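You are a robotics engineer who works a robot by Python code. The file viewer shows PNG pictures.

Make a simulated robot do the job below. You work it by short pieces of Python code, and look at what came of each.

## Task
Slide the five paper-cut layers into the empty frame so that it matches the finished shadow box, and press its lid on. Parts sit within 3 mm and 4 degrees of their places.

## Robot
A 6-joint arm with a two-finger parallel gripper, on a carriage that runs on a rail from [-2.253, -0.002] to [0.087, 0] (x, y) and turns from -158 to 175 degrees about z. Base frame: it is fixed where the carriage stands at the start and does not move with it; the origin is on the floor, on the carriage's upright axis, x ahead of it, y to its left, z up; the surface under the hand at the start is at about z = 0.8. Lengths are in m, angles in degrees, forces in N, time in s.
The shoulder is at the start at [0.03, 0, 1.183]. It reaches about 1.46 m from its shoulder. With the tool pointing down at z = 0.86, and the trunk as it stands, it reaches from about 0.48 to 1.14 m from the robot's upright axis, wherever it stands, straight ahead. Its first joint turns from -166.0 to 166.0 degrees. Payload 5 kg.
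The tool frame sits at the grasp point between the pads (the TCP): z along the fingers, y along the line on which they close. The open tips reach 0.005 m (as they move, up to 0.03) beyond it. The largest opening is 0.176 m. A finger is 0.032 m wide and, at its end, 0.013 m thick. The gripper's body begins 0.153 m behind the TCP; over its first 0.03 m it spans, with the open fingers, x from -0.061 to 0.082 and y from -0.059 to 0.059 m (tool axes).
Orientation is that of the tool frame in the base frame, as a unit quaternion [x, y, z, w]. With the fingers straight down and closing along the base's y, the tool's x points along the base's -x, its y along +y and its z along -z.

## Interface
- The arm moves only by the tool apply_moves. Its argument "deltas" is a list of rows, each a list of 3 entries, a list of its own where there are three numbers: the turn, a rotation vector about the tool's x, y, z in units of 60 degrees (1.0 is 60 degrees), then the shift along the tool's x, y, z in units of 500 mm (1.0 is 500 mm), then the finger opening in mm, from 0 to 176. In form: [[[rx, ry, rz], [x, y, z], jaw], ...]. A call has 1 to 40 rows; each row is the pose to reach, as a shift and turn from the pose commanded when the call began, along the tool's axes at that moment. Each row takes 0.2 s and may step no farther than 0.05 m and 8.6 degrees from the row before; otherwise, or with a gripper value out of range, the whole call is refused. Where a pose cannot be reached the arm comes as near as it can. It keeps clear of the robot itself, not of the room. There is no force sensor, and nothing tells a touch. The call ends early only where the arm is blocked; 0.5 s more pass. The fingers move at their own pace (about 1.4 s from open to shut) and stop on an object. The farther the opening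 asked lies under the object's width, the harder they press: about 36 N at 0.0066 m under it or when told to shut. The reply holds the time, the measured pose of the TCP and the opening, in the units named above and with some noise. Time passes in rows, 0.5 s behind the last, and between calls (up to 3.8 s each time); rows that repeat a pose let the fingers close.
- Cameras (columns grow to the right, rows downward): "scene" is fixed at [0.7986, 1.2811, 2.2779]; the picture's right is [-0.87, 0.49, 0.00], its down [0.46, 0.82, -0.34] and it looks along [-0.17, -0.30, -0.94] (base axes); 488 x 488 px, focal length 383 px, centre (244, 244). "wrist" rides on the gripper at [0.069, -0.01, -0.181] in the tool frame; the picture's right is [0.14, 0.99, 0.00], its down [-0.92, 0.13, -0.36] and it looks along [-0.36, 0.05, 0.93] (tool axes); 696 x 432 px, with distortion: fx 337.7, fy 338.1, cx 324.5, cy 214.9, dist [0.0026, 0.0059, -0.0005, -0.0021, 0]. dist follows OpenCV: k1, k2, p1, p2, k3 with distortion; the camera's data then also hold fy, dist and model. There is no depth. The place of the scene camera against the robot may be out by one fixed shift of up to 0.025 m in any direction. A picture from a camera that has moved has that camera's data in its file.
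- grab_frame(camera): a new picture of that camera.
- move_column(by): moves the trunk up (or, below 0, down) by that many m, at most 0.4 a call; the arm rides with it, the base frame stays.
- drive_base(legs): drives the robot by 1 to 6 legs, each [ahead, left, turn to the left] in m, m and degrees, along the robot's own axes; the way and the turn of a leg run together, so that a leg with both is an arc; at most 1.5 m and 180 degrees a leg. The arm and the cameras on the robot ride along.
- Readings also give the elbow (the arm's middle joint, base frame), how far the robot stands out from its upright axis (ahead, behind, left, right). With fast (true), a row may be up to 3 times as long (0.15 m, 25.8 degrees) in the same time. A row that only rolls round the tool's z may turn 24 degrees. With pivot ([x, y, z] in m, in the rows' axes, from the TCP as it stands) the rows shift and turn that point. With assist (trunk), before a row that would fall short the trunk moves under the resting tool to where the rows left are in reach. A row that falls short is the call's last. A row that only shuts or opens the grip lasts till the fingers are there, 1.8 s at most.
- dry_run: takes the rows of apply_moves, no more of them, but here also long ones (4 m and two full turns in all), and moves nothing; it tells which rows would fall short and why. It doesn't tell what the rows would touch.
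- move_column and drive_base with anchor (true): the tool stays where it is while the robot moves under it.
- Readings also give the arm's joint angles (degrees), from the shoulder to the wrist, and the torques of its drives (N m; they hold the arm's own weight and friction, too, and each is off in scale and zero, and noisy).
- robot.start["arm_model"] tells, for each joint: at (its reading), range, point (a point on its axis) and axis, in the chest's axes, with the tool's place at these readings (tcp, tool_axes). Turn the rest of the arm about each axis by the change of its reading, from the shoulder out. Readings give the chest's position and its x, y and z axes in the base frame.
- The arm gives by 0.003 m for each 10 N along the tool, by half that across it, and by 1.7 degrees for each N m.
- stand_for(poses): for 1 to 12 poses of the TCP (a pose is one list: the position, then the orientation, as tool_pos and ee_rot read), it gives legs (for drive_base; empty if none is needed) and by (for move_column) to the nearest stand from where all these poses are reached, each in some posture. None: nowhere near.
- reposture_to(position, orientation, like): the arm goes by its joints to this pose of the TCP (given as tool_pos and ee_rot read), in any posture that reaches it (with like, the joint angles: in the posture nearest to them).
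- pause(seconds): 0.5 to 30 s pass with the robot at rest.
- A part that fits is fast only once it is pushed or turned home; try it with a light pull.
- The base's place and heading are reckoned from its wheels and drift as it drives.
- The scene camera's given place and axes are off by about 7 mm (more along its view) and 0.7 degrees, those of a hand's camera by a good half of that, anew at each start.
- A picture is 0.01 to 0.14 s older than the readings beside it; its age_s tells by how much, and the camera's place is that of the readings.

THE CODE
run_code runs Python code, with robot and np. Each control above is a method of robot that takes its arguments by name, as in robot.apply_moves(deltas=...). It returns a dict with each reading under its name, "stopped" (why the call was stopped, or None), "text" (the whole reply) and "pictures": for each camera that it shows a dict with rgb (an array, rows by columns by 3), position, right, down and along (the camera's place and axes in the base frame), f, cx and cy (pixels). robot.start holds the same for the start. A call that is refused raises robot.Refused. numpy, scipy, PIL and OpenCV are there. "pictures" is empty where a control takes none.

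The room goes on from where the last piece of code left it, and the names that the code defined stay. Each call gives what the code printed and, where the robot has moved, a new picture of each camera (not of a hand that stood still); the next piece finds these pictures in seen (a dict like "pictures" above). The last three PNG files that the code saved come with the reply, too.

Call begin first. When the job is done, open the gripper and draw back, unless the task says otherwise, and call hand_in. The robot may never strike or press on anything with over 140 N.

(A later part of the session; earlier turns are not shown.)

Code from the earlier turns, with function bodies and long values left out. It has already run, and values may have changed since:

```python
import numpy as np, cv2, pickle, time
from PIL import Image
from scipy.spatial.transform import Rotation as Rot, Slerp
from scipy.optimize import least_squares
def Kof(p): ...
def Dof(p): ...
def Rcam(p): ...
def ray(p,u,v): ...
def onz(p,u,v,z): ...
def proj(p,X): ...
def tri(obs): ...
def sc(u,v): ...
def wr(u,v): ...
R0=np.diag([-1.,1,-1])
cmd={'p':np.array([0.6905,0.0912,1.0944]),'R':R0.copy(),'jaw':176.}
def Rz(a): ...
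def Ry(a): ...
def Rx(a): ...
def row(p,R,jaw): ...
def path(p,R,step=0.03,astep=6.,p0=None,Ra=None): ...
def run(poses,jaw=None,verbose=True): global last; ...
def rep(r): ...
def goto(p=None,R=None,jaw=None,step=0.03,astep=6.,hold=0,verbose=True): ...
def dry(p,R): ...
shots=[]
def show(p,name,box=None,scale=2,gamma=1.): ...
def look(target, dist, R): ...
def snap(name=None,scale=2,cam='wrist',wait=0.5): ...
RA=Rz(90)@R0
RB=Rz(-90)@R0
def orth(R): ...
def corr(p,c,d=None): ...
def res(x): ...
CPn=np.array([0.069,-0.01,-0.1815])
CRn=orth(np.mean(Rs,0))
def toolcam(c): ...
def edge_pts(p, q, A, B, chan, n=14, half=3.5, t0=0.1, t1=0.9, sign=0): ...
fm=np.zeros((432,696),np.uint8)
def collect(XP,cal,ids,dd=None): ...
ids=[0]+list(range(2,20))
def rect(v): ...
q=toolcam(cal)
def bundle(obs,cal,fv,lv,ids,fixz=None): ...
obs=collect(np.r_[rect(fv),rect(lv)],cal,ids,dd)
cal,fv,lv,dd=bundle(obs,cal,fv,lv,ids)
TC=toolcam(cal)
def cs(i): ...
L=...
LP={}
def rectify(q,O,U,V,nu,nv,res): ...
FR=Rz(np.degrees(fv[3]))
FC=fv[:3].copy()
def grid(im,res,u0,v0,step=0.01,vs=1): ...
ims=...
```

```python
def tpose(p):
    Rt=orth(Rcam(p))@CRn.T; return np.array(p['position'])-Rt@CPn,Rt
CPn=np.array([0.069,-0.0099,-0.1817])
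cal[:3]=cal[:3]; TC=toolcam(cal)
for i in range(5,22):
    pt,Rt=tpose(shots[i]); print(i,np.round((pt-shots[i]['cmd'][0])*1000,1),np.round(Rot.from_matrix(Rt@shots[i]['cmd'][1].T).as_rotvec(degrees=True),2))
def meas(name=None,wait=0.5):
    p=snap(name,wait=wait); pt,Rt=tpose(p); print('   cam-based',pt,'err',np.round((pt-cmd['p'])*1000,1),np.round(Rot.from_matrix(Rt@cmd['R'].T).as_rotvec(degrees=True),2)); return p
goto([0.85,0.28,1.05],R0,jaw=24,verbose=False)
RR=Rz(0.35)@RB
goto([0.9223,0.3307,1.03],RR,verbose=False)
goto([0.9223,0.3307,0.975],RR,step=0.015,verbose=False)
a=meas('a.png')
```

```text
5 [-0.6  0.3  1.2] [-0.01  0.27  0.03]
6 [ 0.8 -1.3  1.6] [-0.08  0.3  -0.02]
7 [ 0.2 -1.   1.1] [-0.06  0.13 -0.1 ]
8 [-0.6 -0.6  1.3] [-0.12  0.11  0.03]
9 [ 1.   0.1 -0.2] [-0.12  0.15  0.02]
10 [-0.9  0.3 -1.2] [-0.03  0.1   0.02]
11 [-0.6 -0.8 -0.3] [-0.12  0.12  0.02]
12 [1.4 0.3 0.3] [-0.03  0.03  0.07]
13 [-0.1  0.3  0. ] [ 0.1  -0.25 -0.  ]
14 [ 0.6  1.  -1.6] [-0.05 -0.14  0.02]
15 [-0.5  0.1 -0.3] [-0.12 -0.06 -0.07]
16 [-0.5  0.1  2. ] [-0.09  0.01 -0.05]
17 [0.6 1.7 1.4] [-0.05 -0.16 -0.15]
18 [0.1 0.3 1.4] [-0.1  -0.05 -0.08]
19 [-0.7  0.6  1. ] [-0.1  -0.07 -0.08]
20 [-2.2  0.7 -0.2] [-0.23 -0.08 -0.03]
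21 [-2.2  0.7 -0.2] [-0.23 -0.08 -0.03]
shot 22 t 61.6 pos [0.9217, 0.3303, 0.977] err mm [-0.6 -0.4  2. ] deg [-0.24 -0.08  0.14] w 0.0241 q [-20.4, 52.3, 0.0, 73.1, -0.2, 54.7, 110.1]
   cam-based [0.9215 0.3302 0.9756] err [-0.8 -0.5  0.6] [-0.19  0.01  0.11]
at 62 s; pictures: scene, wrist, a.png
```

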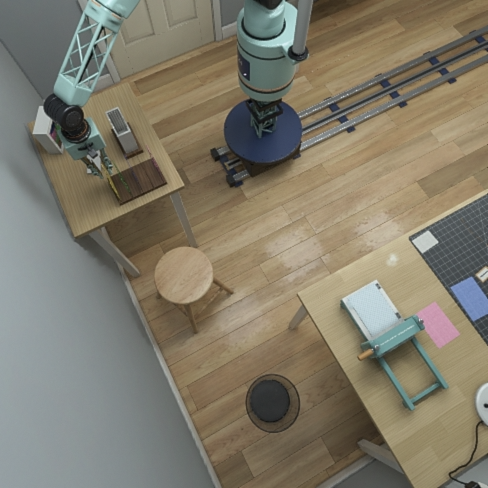

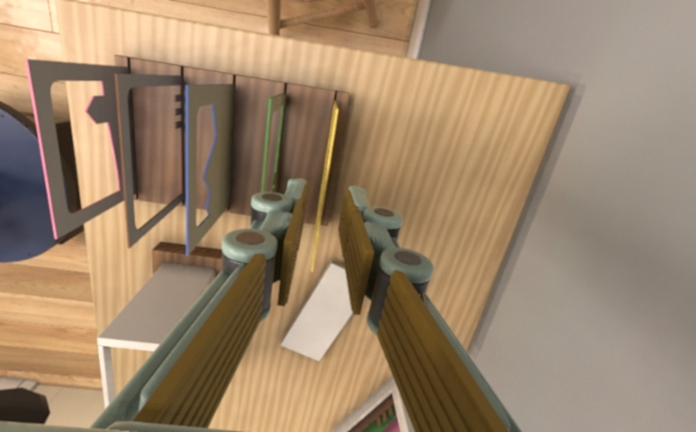

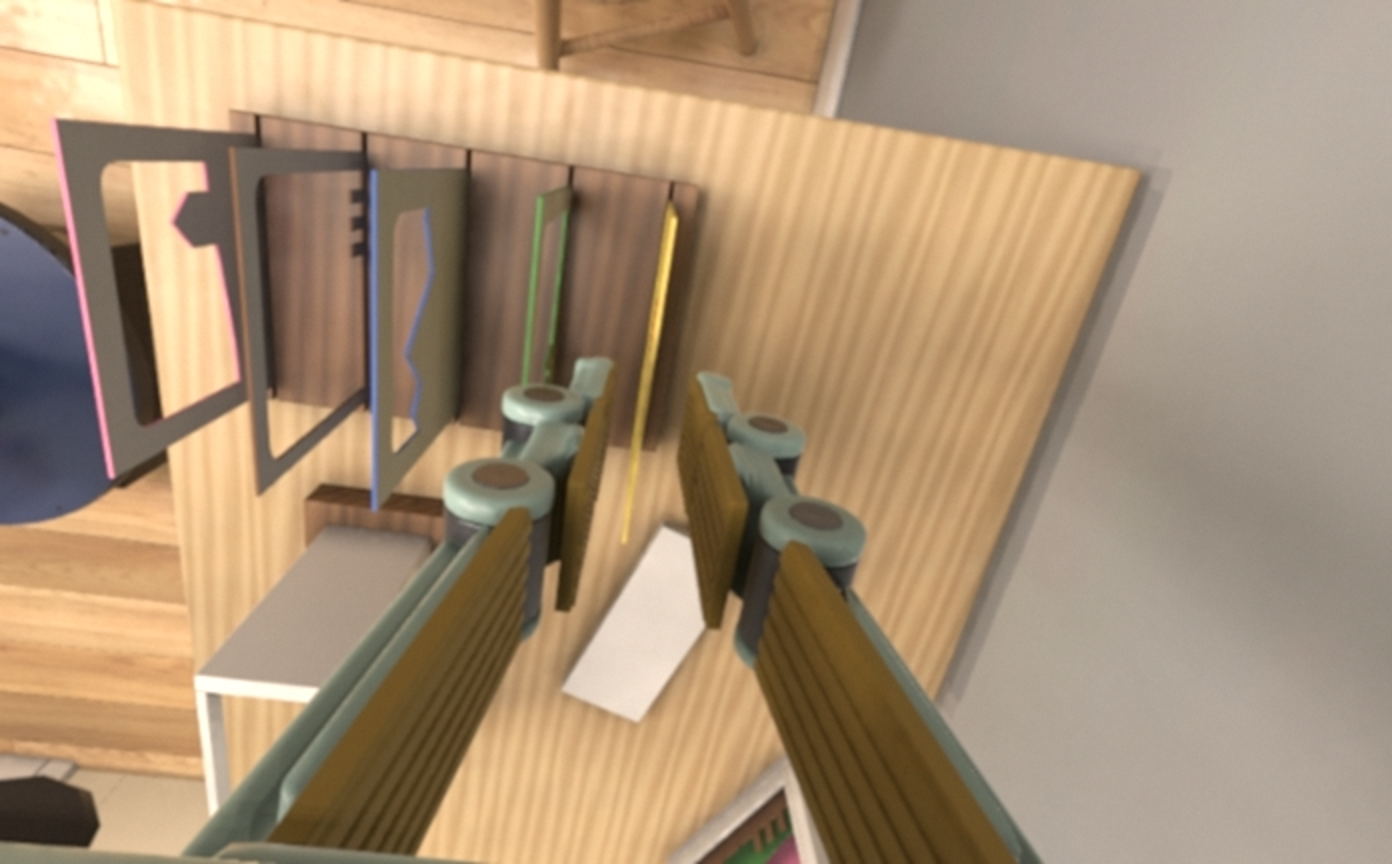

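```python
def cs(i,mode='cam'):
    return corr(shots[i],cal,dd.get(i))
a22=[(258,116),(365,132),(469,150),(571,166),(671,182)]; a10=[(579,125),(670,139),(760,153),(849,167),(937,180)]
for a,b in zip(a22,a10): print(tri([(cs(22),*wr(*a)),(cs(10),*wr(*b))]))
# compare pose sources with the frame edges
def camfrom(pt,Rt):
    q=dict(TC); q['position']=pt+Rt@TC['position']; q['right'],q['down'],q['along']=(Rt@Rcam(TC)).T; return q
def framefit(q,p,verbose=False,it=2):
    # frame centre/yaw as seen by camera q in picture p
    v=fv.copy(); ch=p['rgb'][:,:,2].astype(float)
    for _ in range(it):
        X=rect(v); O=[]
        for a,b in [(0,1),(1,2),(2,3),(3,0)]:
            outw=(X[a]+X[b])/2-v[:3]; outw/=np.linalg.norm(outw)
            if (q['position']-X[a])@outw>0: continue
            for uv,g,t in edge_pts(p,q,X[a],X[b],ch):
                if g>10 and not fm[int(uv[1]),int(uv[0])]: O.append((a,b,uv))
        n=cv2.undistortPoints(np.array([o[2] for o in O])[:,None,:],Kof(q),Dof(q))[:,0]; n=np.c_[n,np.ones(len(n))]; A=[o[0] for o in O];B=[o[1] for o in O]
        def res(x):
            Xc=(rect(np.r_[x,fv[4:]])-q['position'])@Rcam(q); Ln=np.cross(Xc[A],Xc[B]); Ln/=np.linalg.norm(Ln[:,:2],axis=1)[:,None]
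            return np.r_[(Ln*n).sum(1)*338/0.3,(x-fv[:4])/[.003,.003,.001,.01]]
        v[:4]=least_squares(res,v[:4],loss='soft_l1',x_scale=1e-3).x
    return v[:4]-fv[:4]
for i in [5,6,7,8,9,13,17,18,19]:
    p=shots[i]; pt,Rt=tpose(p)
    print(i,*[np.round(framefit(q,p)[:3]*1000,1) for q in [camfrom(pt,Rt),camfrom(np.array(p['r']['tool_pos']),Rt),camfrom(p['cmd'][0],Rt),camfrom(*p['cmd'])]])
```

```text
(array([0.7296, 0.399 , 0.8171]), [array([-0.1, -0.3]), array([0. , 0.3])])
(array([0.7778, 0.3996, 0.8166]), [array([0., 0.]), array([ 0., -0.])])
(array([0.8262, 0.3995, 0.8178]), [array([-0. , -0.2]), array([-0. ,  0.2])])
(array([0.8743, 0.3997, 0.8193]), [array([0., 0.]), array([ 0., -0.])])
(array([0.922 , 0.4   , 0.8212]), [array([ 0., -0.]), array([-0.,  0.])])
5 [-0.3  0.6  0.9] [-0.4  1.   1.1] [ 0.3  0.5 -0.1] [0.8 0.5 0.1]
6 [0.1 0.2 0.3] [ 0.2 -0.3 -0.4] [-0.8  1.5 -1.2] [-0.5  1.6 -1.2]
7 [-0.6  0.  -0.3] [-0.3 -1.2  0.6] [-0.7  1.  -1.3] [-0.7  1.1 -1.2]
8 [-0.4 -1.4  0.1] [ 0.5 -0.1 -0. ] [ 0.6 -0.  -0. ] [ 0.7  0.3 -0. ]
9 [ 0.1 -0.5  0. ] [-0.4 -0.7  0. ] [-0.8 -0.7  0. ] [-0.5 -0.6  0. ]
13 [0.1 0.1 0.3] [1.  1.  0.5] [ 0.2 -0.2  0.3] [-0.2 -0.4  0.4]
17 [ 0.  -0.1 -0.1] [ 0.7 -0.7 -1.1] [-0.5 -1.8 -1.5] [-0.6 -1.8 -1.3]
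18 [ 0.  -0.6 -0. ] [ 0.5 -1.1 -1.8] [-0.1 -0.9 -1.4] [-0.1 -0.8 -1.4]
19 [-0.7 -0.3 -0.8] [0.3 0.9 0.7] [ 0.  -0.9 -1.7] [-0.1 -0.7 -1.7]
at 62 s; pictures: none, as the robot has not moved
```

```python
def quiet(wait=0.5):
    rr=robot.pause(seconds=wait)
    r=robot.grab_frame(camera='wrist'); p=dict(r['pictures']['wrist'])
    p['r']={k:v for k,v in rr.items() if k!='pictures'}; p['cmd']=(cmd['p'].copy(),cmd['R'].copy()); shots.append(p); return p
def est(p):
    pt,Rt=tpose(p); return 0.75*pt+0.25*np.array(p['r']['tool_pos']),Rt
def servo(pt,Rt,n=3,tol=0.0005,step=0.015,first=True):
    pt=np.array(pt,float)
    if first: goto(pt,Rt,step=step,verbose=False)
    for k in range(n+1):
        p=quiet(); a,Ra=est(p); e=pt-a; er=Rot.from_matrix(Rt@Ra.T).as_rotvec()
        print('  servo',len(shots)-1,'err mm',np.round(-e*1000,1),'deg',np.round(-np.degrees(er),2))
        if k==n or (np.abs(e[:2]).max()<tol and abs(e[2])<0.0012 and np.degrees(np.abs(er)).max()<0.15): break
        goto(cmd['p']+0.8*e,Rot.from_rotvec(0.8*er).as_matrix()@cmd['R'],verbose=False)
    return p
a=servo([0.9223,0.3307,0.944],RR,step=0.008)
show(a,'a.png',box=(230,60,430,330),scale=4)
```

```text
servo 23 err mm [-0.  -0.6  0.4] deg [-0.22  0.04  0.1 ]
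  servo 24 err mm [0.9 1.  0.1] deg [ 0.16 -0.26  0.12]
  servo 25 err mm [-0.6 -1.  -0.8] deg [-0.23 -0.05 -0.46]
  servo 26 err mm [-0.3  0.3 -0.3] deg [0.19 0.47 0.11]
at 66 s; pictures: scene, wrist, a.png
```

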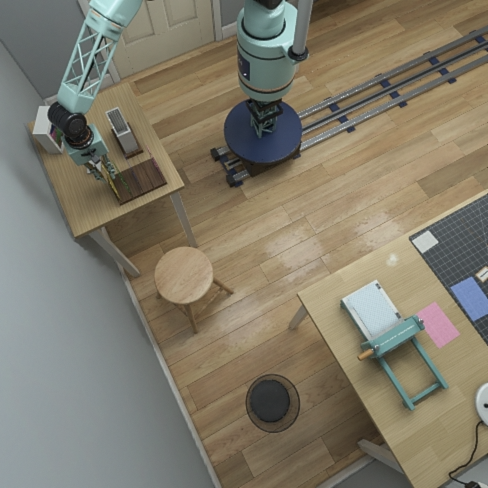

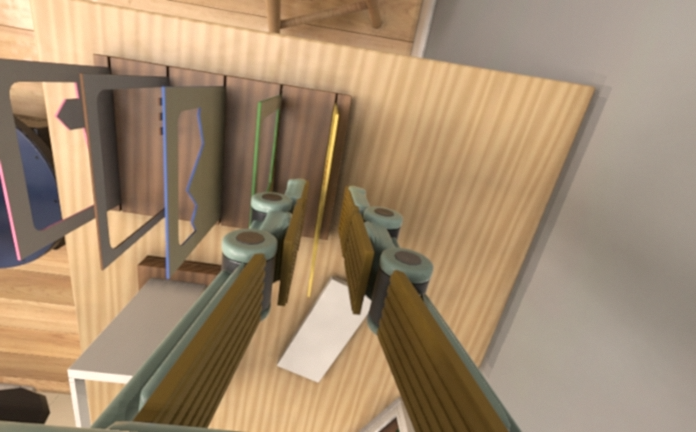

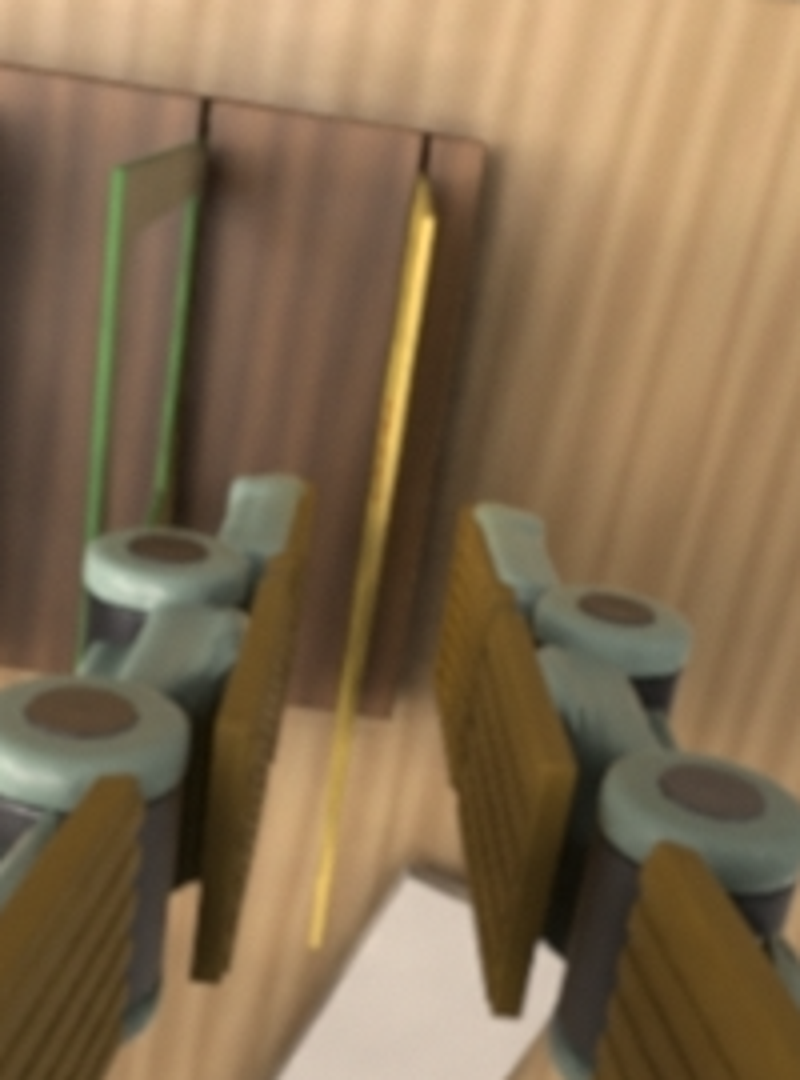

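```python
goto([0.9223,0.3307,0.950],RR,verbose=False)
goto([0.9223,0.3307,0.944],RR,step=0.003,verbose=False)
a=meas()
goto(jaw=8,hold=2,verbose=False)
goto(jaw=0,hold=3)
a=meas(); show(a,'a.png',box=(230,60,430,330),scale=4)
goto(cmd['p']+[0,0,0.025],step=0.005,verbose=False)
a=meas(); show(a,'b.png',box=(230,60,430,330),scale=4)
```

```text
shot 27 t 68.4 pos [0.9219, 0.3293, 0.9441] err mm [-0.4 -1.4  0.1] deg [-0.16 -0.16  0.22] w 0.0241 q [-20.4, 53.9, 0.0, 73.7, -0.2, 52.5, 110.1]
   cam-based [0.9213 0.3309 0.945 ] err [-1.   0.2  1. ] [-0.2  -0.02  0.13]
t 71.0 pos [0.9219, 0.3294, 0.944] err mm [-0.4 -1.3  0. ] deg [-0.16 -0.   -0.03] w 0.0014 q [-20.4, 53.9, 0.0, 73.7, -0.2, 52.4, 110.3]
shot 28 t 71.5 pos [0.9219, 0.3294, 0.944] err mm [-0.4 -1.3  0. ] deg [-0.16 -0.   -0.03] w 0.0014 q [-20.4, 53.9, 0.0, 73.7, -0.2, 52.4, 110.3]
   cam-based [0.9214 0.3309 0.945 ] err [-0.9  0.2  1. ] [-0.21 -0.07 -0.02]
shot 29 t 73.7 pos [0.9223, 0.3307, 0.9682] err mm [ 0.   0.  -0.8] deg [-0.16 -0.    0.14] w 0.0014 q [-20.4, 52.7, 0.0, 73.2, -0.2, 54.2, 110.0]
   cam-based [0.9235 0.3284 0.9683] err [ 1.2 -2.3 -0.7] [-0.2  -0.01  0.07]
at 74 s; pictures: scene, wrist, a.png, b.png
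```

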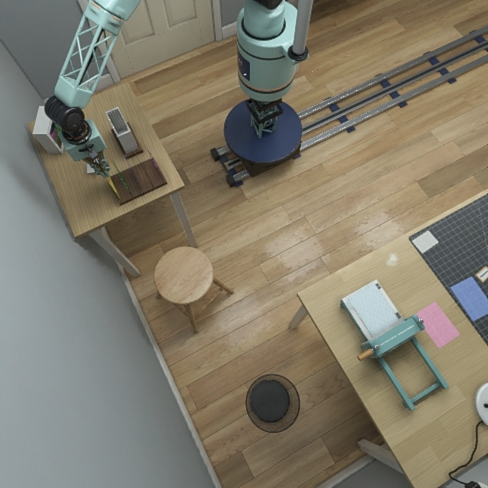

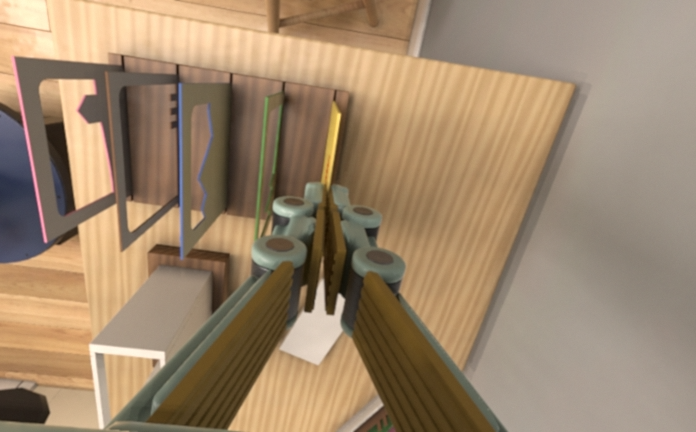

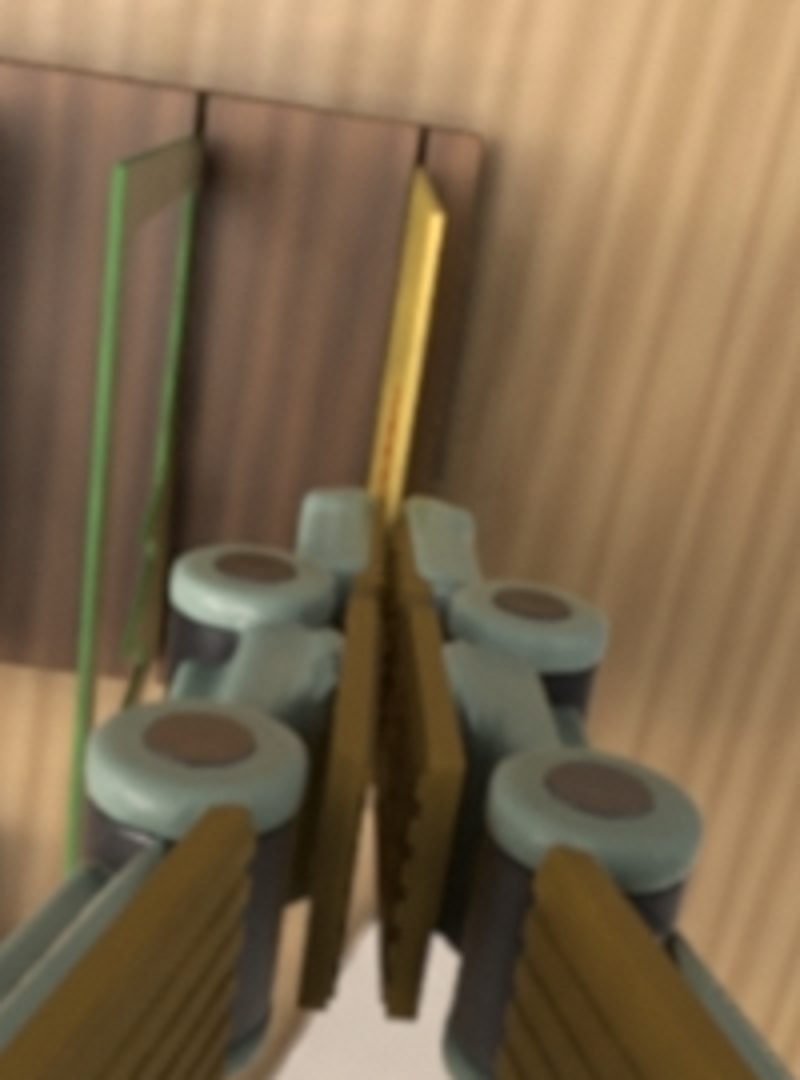

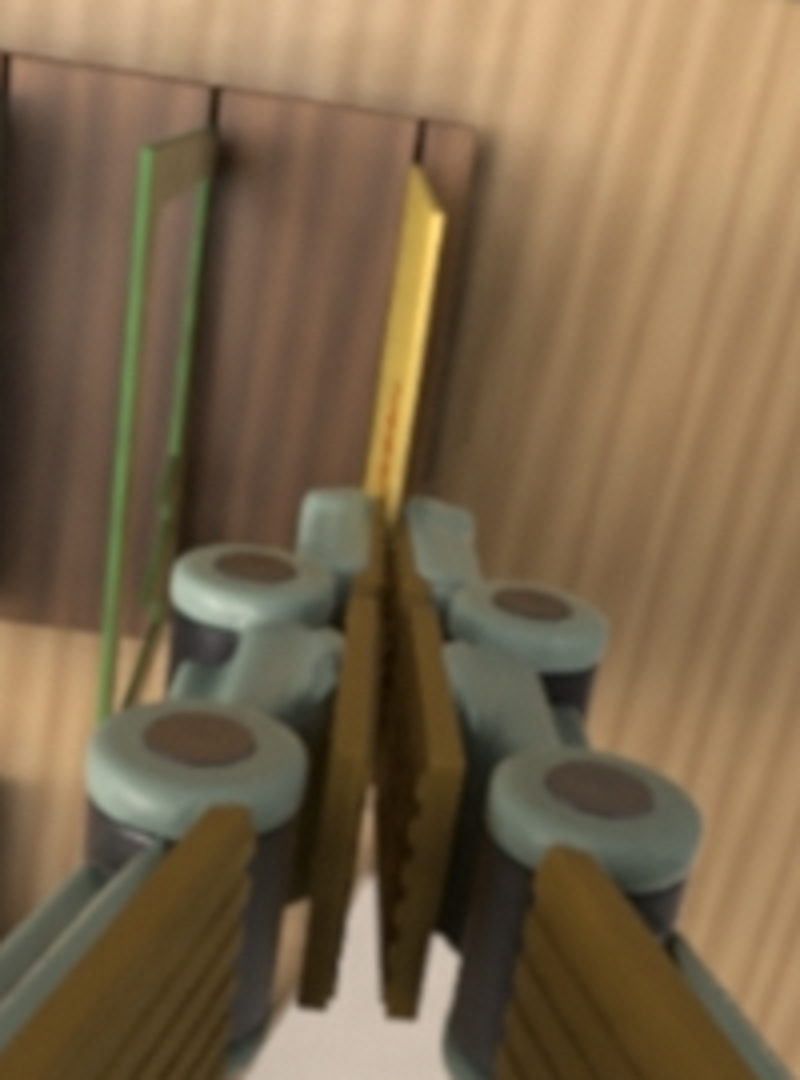

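```python
goto([0.9223,0.3307,1.11],step=0.02,verbose=False)
a=meas(); show(a,'a.png',box=(300,85,370,190),scale=10)
RF=Rz(np.degrees(fv[3]))@RB
goto(FC*[1,1,0]+FR@[0.02,0,0]+[0,0,1.11],RF,step=0.02,verbose=False)
goto(cmd['p']*[1,1,0]+[0,0,1.09],step=0.005,verbose=False)
a=meas('c.png'); show(a,'b.png',box=(270,75,380,190),scale=9)
for X in [(0.0607,0,0.011),(0.0607,0,0.131),(0.02,0,0.011),(0.0,0,0.131)]: print(proj(TC,X))
```

```text
shot 30 t 76.2 pos [0.9225, 0.3286, 1.1107] err mm [ 0.2 -2.1  0.7] deg [-0.16 -0.    0.14] w 0.0014 q [-20.3, 46.8, 0.0, 67.3, -0.2, 65.9, 109.9]
   cam-based [0.9232 0.3277 1.1105] err [ 0.9 -3.   0.5] [-0.21  0.1   0.12]
shot 31 t 80.9 pos [0.8075, 0.1211, 1.089] err mm [ 0.8  0.  -1. ] deg [-0.24 -0.08  0.34] w 0.0014 q [-8.9, 34.1, 0.0, 96.7, -0.2, 49.3, 98.6]
   cam-based [0.8074 0.1201 1.0893] err [ 0.7 -1.  -0.7] [-0.19 -0.01  0.28]
[[339.1587 114.9406]]
[[333.2864 102.5511]]
[[328.5838 183.996 ]]
[[323.713 168.603]]
at 81 s; pictures: scene, wrist, a.png, c.png, b.png
```

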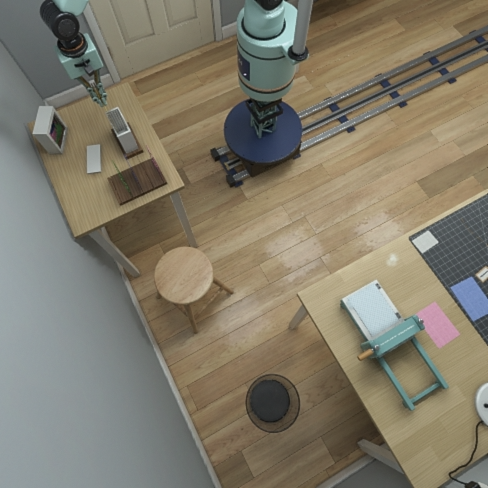

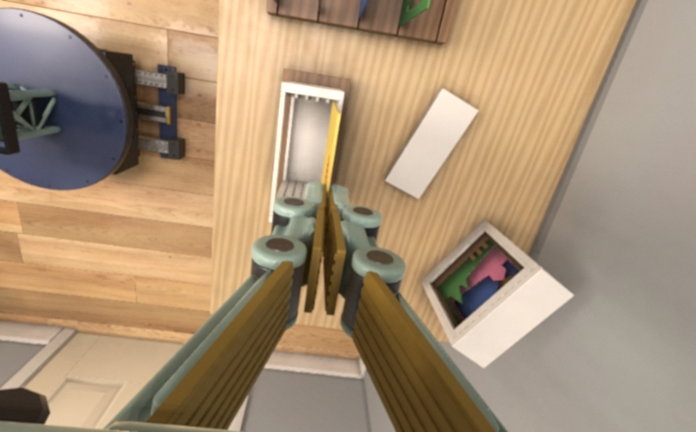

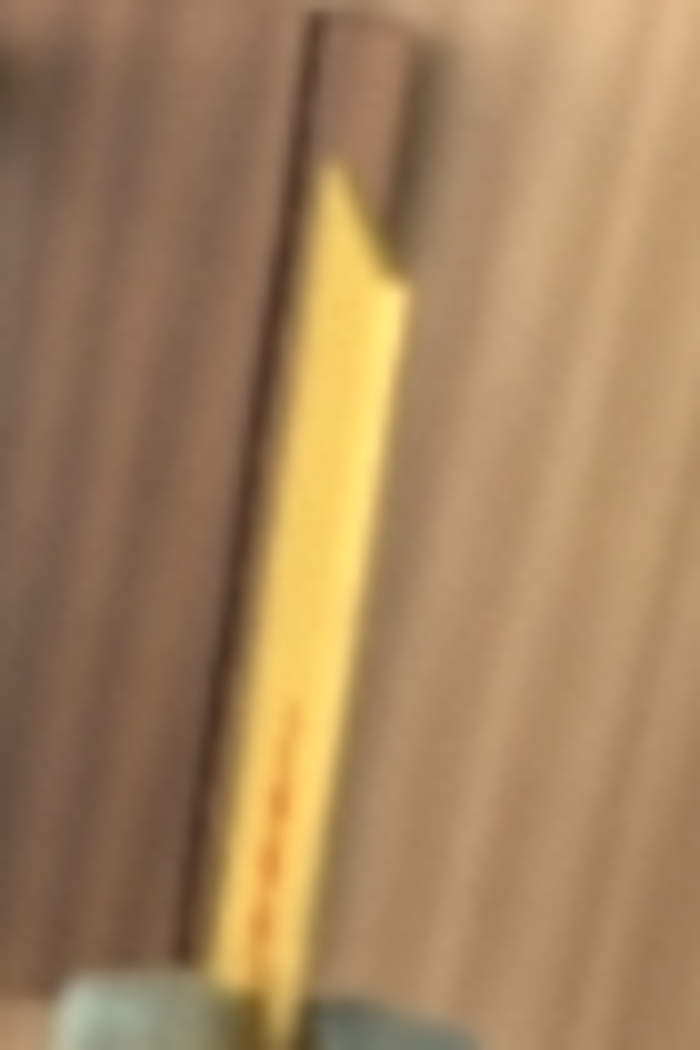

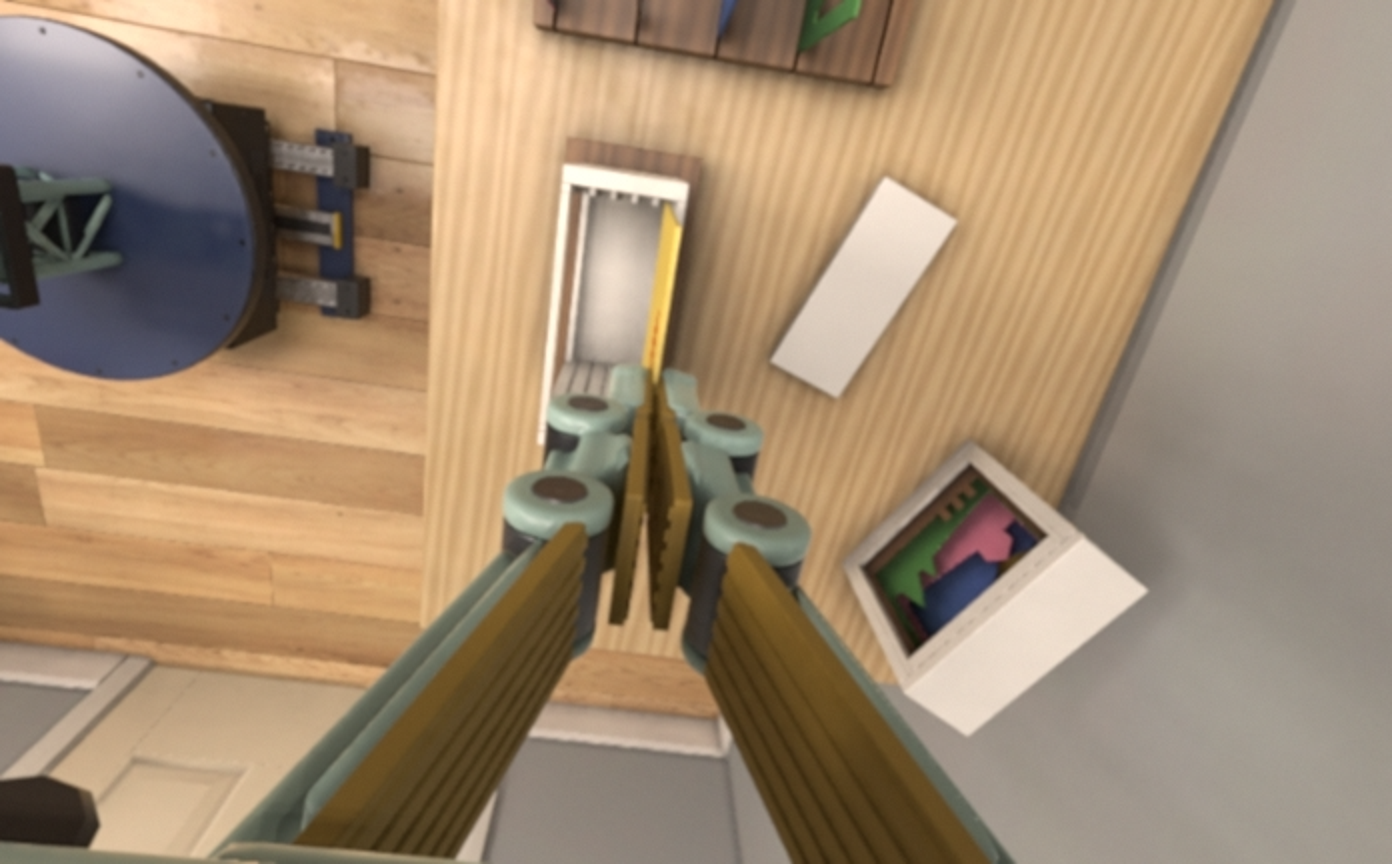

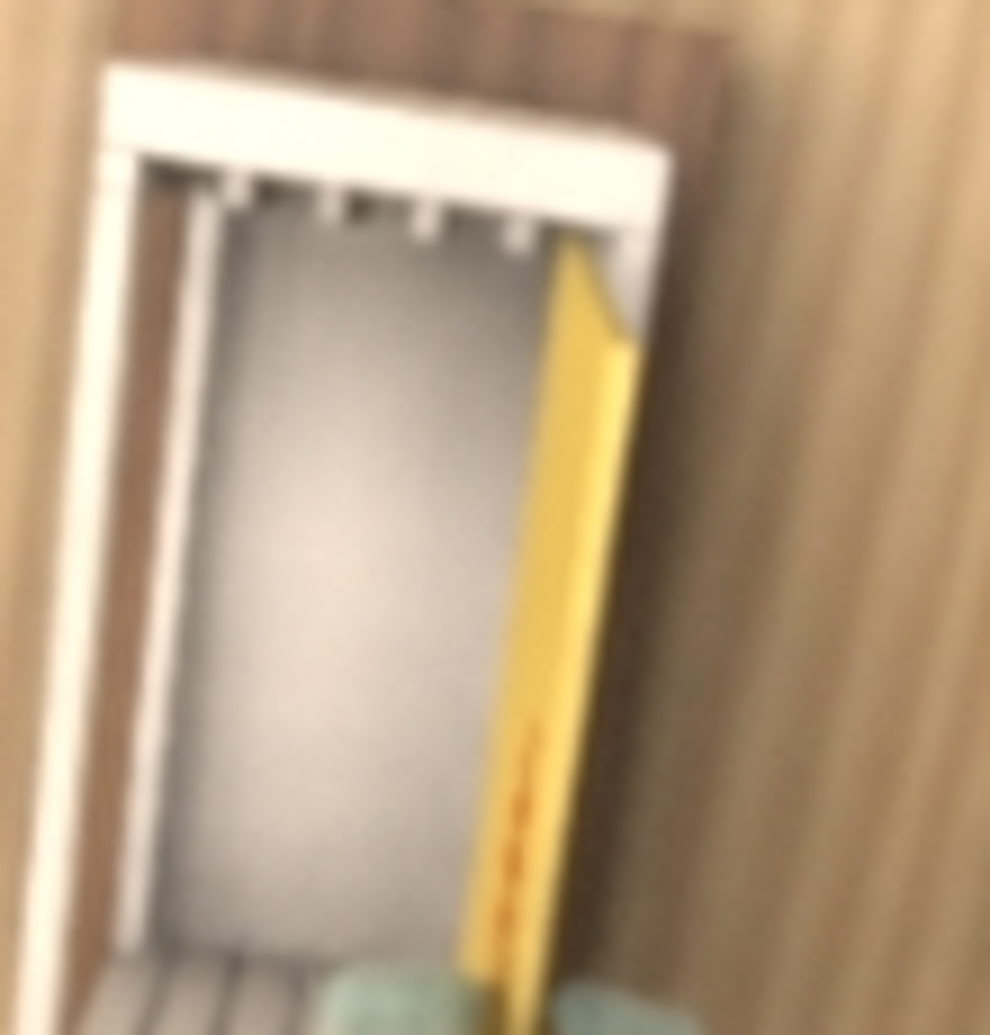

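```python
def rectx(i,x,y0=0.26,z0=0.945):
    return grid(rectify(cs(i),np.array([x+0.0003,y0,z0]),np.array([-0.006,1,0]),np.array([-0.0,0,-1.]),840,870,1/6000),1/6000,y0-0.33,z0-0.9,vs=-1)
Image.fromarray(np.hstack([rectx(4,0.729),rectx(22,0.729)])).save('a.png')
def edges3d(i,x0,lean,ys,zr,chanf):
    q=cs(i); ch=chanf(shots[i]['rgb'].astype(float)); out=[]
    for y in ys:
        xx=x0-0.006*(y-0.33); A=np.array([xx+lean*(zr[0]-0.81)/0.123,y,zr[0]]);B=np.array([xx+lean*(zr[1]-0.81)/0.123,y,zr[1]]); Y=[]
        for uv,g,t in edge_pts(shots[i],q,A,B,ch,n=20,half=3):
            o,d=ray(q,*uv); xt=(A+(B-A)*t)[0]; Y.append((o+d*(xt-o[0])/d[0])[1])
        out.append((np.median(Y),np.std(Y)))
    print(i,np.array(out).ravel(),'w',out[1][0]-out[0][0],'c',(out[1][0]+out[0][0])/2)
edges3d(4,0.7302,-0.002,[0.27,0.3913],(0.83,0.93),lambda im:im[...,0]-im[...,1])
edges3d(4,0.7302,-0.002,[0.27,0.3913],(0.83,0.93),lambda im:im[...,2])
edges3d(22,0.7302,-0.002,[0.27,0.3913],(0.87,0.93),lambda im:im[...,0])
edges3d(26,0.7782,0.002,[0.27,0.3913],(0.85,0.93),lambda im:im[...,0])
edges3d(16,0.9223,-0.002,[0.27,0.3913],(0.83,0.93),lambda im:im[...,1]-im[...,2])
edges3d(18,0.9223,-0.002,[0.27,0.3913],(0.83,0.93),lambda im:im[...,1]-im[...,2])
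edges3d(10,0.8743,0.002,[0.27,0.3913],(0.83,0.93),lambda im:im[...,0])
edges3d(16,0.8743,0.002,[0.27,0.3913],(0.83,0.93),lambda im:im[...,0])
```

```text
4 [0.2688 0.0001 0.3921 0.0001] w 0.12334198882468245 c 0.3304293000741023
4 [0.2693 0.0006 0.3922 0.001 ] w 0.12290734945867665 c 0.3307288964505252
22 [0.2679 0.0002 0.3911 0.    ] w 0.12327632546133421 c 0.32950453631137133
26 [0.268  0.0002 0.3916 0.0003] w 0.12354821652960163 c 0.329777391370612
16 [0.2694 0.0002 0.3924 0.0005] w 0.12299567587879556 c 0.33087803678383654
18 [0.2697 0.0005 0.3934 0.0007] w 0.12372924129253215 c 0.33157890353583386
10 [0.2691 0.0002 0.3923 0.0001] w 0.12327545067731288 c 0.3307028526940261
16 [0.269  0.0005 0.392  0.0003] w 0.12306959079162177 c 0.3304987637471468
at 81 s; pictures: a.png
```

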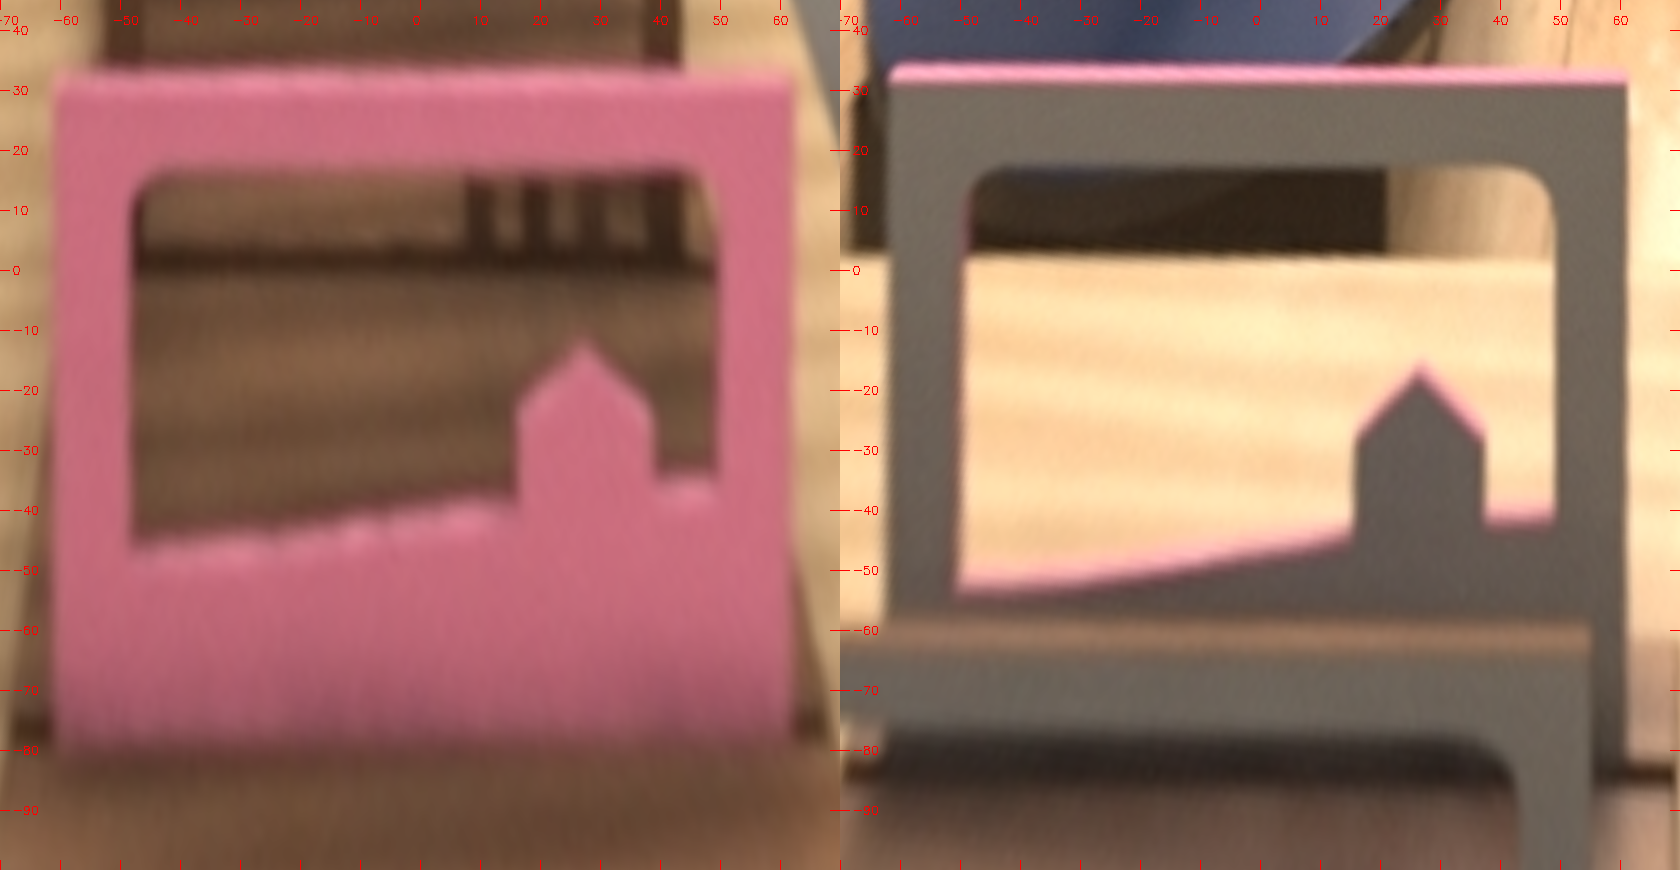

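```python
r1=tri([(cs(15),*wr(565,207)),(cs(18),*wr(380,438))]); print(r1)
ims=[grid(rectify(cs(i),np.array([0.71,0.2618,0.83]),np.array([1,0.006,0]),np.array([0,0,-1.]),1400,240,1/6000),1/6000,0.71-0.8,0.03,vs=-1) for i in (17,18,19,13,7)]
Image.fromarray(np.vstack(ims)).save('a.png')
ims=[grid(rectify(cs(i),FC+FR@[-0.035,s*0.058,0.01],FR[:,0],-FR[:,2],420,900,1/6000),1/6000,-0.035,0.01,vs=-1) for i,s in((10,-1),(6,-1),(19,1))]
Image.fromarray(np.hstack(ims)).save('b.png')
# inner / outer rim positions
for i in (6,18,19,7):
    q=cs(i); ch=shots[i]['rgb'][...,2].astype(float); o_=[]
    for y in (-0.07,-0.062,0.062,0.07):
        A=FC+FR@[-0.024,y,0];B=FC+FR@[0.024,y,0]
        E=edge_pts(shots[i],q,A,B,ch,n=30,half=2.5,t0=0.02,t1=0.98)
        o_.append(np.median([((onz(q,*uv,FC[2])-FC)@FR)[1] for uv,g,t in E])*1000 if E else np.nan)
    print(i,np.round(o_,2))
```

```text
(array([0.9246, 0.2614, 0.8062]), [array([-0.9, -0.8]), array([0.9, 0.6])])
6 [-69.94 -61.82  61.89  69.93]
18 [-69.96 -61.94  61.81  69.97]
19 [-69.92 -62.13  61.56  69.91]
7 [-69.9 -61.9   nan   nan]
at 81 s; pictures: a.png, b.png
```

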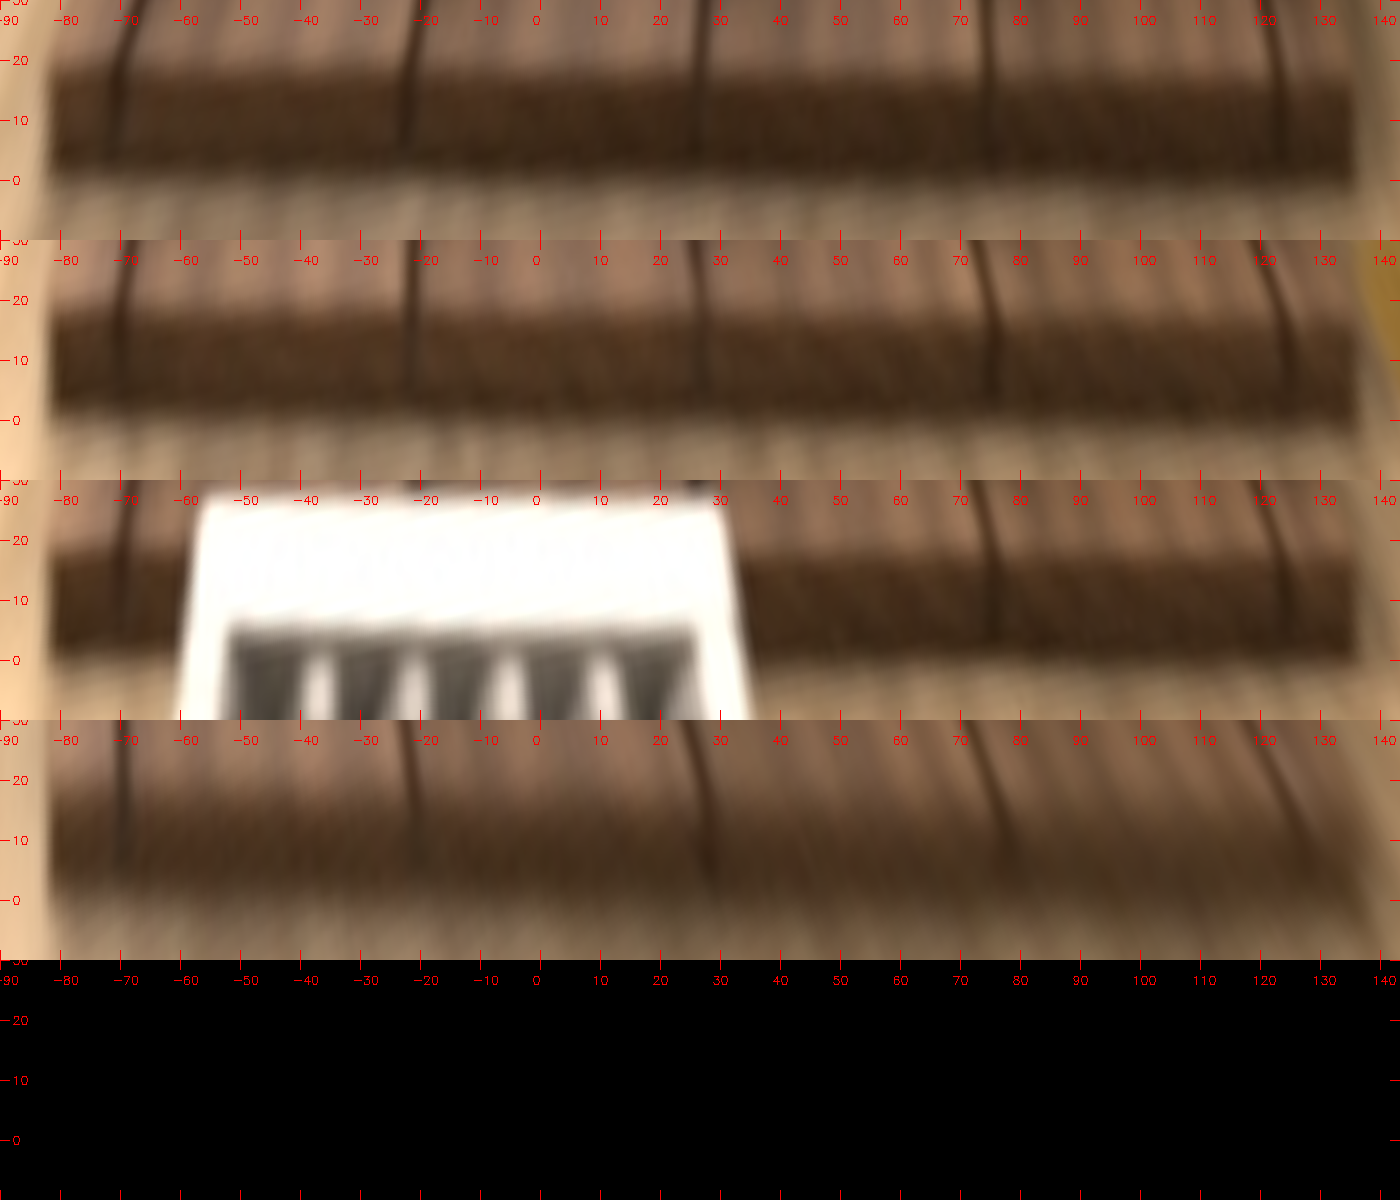

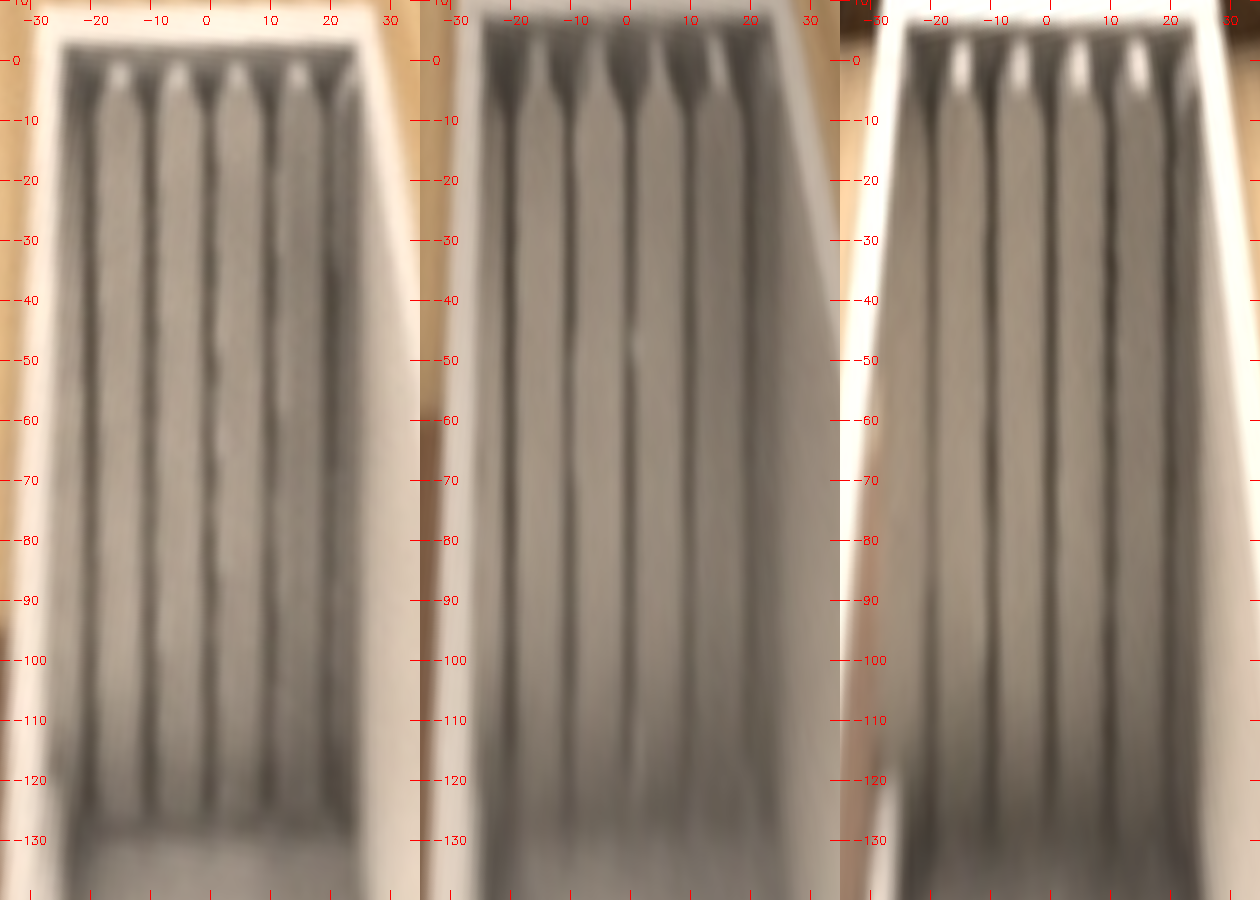

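```python
LW,LH,LT=0.123,0.128,0.0014
def layer_pts(h):
    # h: dx, dy, ztop, lean(about x), inplane(about y), yaw ; corners in tool frame: [top near, bottom near, bottom far, top far] for faces -y,+y
    R=Rot.from_rotvec(np.radians(h[3:6])).as_matrix(); P=[]
    for s in(-1,1):
        for x,z in[(1,0),(1,1),(-1,1),(-1,0)]: P.append(np.array(h[:3])+R@[x*LW/2,s*LT/2,z*LH])
    return np.array(P)
def overlay(p,q,segs,box,scale,name=None,gamma=1.):
    im=p['rgb'][box[1]:box[3],box[0]:box[2]]
    if gamma!=1: im=(255*(im/255.)**gamma).astype(np.uint8)
    im=np.array(Image.fromarray(im).resize((im.shape[1]*scale,im.shape[0]*scale),Image.BICUBIC))
    for qq,A,B,col in segs:
        uv=(proj(qq,np.linspace(A,B,8))-box[:2]+0.5)*scale-0.5
        cv2.polylines(im,[np.round(uv*16).astype(np.int32)],False,col,1,cv2.LINE_AA,4)
    if name: Image.fromarray(im).save(name)
    return im
def lsegs(h):
    P=layer_pts(h); return [(TC,P[a],P[b],(0,0,255)) for a,b in[(0,1),(1,2),(4,5),(4,7),(0,4),(1,5),(0,3)]]
fm2=np.zeros((432,696),np.uint8)
cv2.fillPoly(fm2,[np.array([(300,176),(355,180),(356,200),(388,208),(388,245),(412,255),(412,300),(520,432),(100,432),(245,275),(245,238),(268,230),(268,195),(300,190)])],1)
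fm3=np.zeros((432,696),np.uint8)
cv2.fillPoly(fm3,[np.array([(329,95),(337,95),(345,112),(334,190),(317,190)])],1)
def framepose(p,mask=None,v0=None,verbose=True,yaw_sd=0.002):
    # returns a camera in FRAME coordinates (origin: centre of top rim) fitted to the rim's edges
    mask=(fm2|fm3) if mask is None else mask
    pt,Rt=est(p); q0=camfrom(pt,Rt); ch=p['rgb'][...,2].astype(float)
    q0['position']=(q0['position']-FC)@FR; q0['right'],q0['down'],q0['along']=(FR.T@Rcam(q0)).T
    x=np.zeros(4) if v0 is None else np.array(v0,float)
    def mk(x):
        q=dict(q0); R=Rz(np.degrees(x[3])); q['position']=R@q0['position']+x[:3]; q['right'],q['down'],q['along']=(R@Rcam(q0)).T; return q
    E=[((-.029,-.07),(-.029,.07),(-1,0)),((-.025,-.062),(-.025,.062),(1,0)),((.029,-.07),(.029,.07),(1,0)),((.025,-.062),(.025,.062),(-1,0)),
       ((-.029,.07),(.029,.07),(0,1)),((-.025,.062),(.025,.062),(0,-1)),((-.029,-.07),(.029,-.07),(0,-1)),((-.025,-.062),(.025,-.062),(0,1))]
    for half in (3.,2.):
        q=mk(x); O=[]
        for k,(A,B,nrm) in enumerate(E):
            A=np.r_[A,0.];B=np.r_[B,0.];nrm=np.r_[nrm,0.]
            if k in(0,2,4,6) and (q['position']-A)@nrm>0.001: continue
            if k in(1,3) and (q['position']-A)@nrm>0.0 and k==3: continue
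            uv=proj(q,[(A+B)/2,(A+B)/2+(B-A)*.01,(A+B)/2+nrm*.001]); tg=uv[1]-uv[0]; sg=-np.sign(np.array([-tg[1],tg[0]])@(uv[2]-uv[0]))
            for uv,g,t in edge_pts(p,q,A,B,ch,n=24,half=half,t0=0.04,t1=0.96,sign=sg):
                if g>14 and not mask[int(uv[1]),int(uv[0])]: O.append((A,B,uv,k))
        n=cv2.undistortPoints(np.array([o[2] for o in O])[:,None,:],Kof(q),Dof(q))[:,0]; n=np.c_[n,np.ones(len(n))]; A=np.array([o[0] for o in O]);B=np.array([o[1] for o in O])
        def res(x):
            q=mk(x); Ln=np.cross((A-q['position'])@Rcam(q),(B-q['position'])@Rcam(q)); Ln/=np.linalg.norm(Ln[:,:2],axis=1)[:,None]
            return np.r_[(Ln*n).sum(1)*338/0.4,x/[.004,.004,.0002,yaw_sd]]
        s=least_squares(res,x,loss='soft_l1',x_scale=1e-3); x=s.x
    q=mk(x); Rt2=Rcam(q)@Rcam(TC).T; pt2=q['position']-Rt2@TC['position']
    if verbose: print('  framefit corr mm',np.round(x[:3]*1000,2),'yaw',round(np.degrees(x[3]),2),'n',np.bincount([o[3] for o in O],minlength=8),'rms px',round(np.std(s.fun[:-4])*0.4,2))
    return q,pt2,Rt2
def fsegs(q):
    S=[]
    for a,b in[(.029,.07),(.025,.062)]:
        C=np.array([[-a,-b,0],[a,-b,0],[a,b,0],[-a,b,0.]]); S+=[(q,C[i],C[(i+1)%4],(255,0,0)) for i in range(4)]
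    return S
def status(p,h,name=None,box=(270,70,390,190),scale=8):
    q,pt,Rt=framepose(p); P=layer_pts(h); P=(P[:4]+P[4:])/2; Wp=pt+P@Rt.T
    print('  TCP(frame)',np.round(pt*1000,1),'rot',np.round(Rot.from_matrix(Rt@RB.T).as_rotvec(degrees=True),2),'| near-bot',np.round(Wp[1]*1000,1),'far-bot',np.round(Wp[2]*1000,1),'top-near',np.round(Wp[0]*1000,1))
    if name: overlay(p,q,lsegs(h)+fsegs(q),np.array(box),scale,name)
    return Wp,pt,Rt
h=np.array([0.0005,0,0.0115,0,0,0])
overlay(shots[30],None,lsegs(h),np.array([315,90,355,150]),16,'a.png')
status(shots[31],h,'b.png');
```

```text
framefit corr mm [-0.55  0.18 -0.01] yaw -0.04 n [19 20  2  0  0 20  0  0] rms px 0.25
  TCP(frame) [ 20.2  -0.6 144. ] rot [-0.19 -0.01  0.24] | near-bot [20.  60.9  4.3] far-bot [ 20.5 -62.1   4.7] top-near [ 19.9  61.4 132.3]
at 81 s; pictures: a.png, b.png
```

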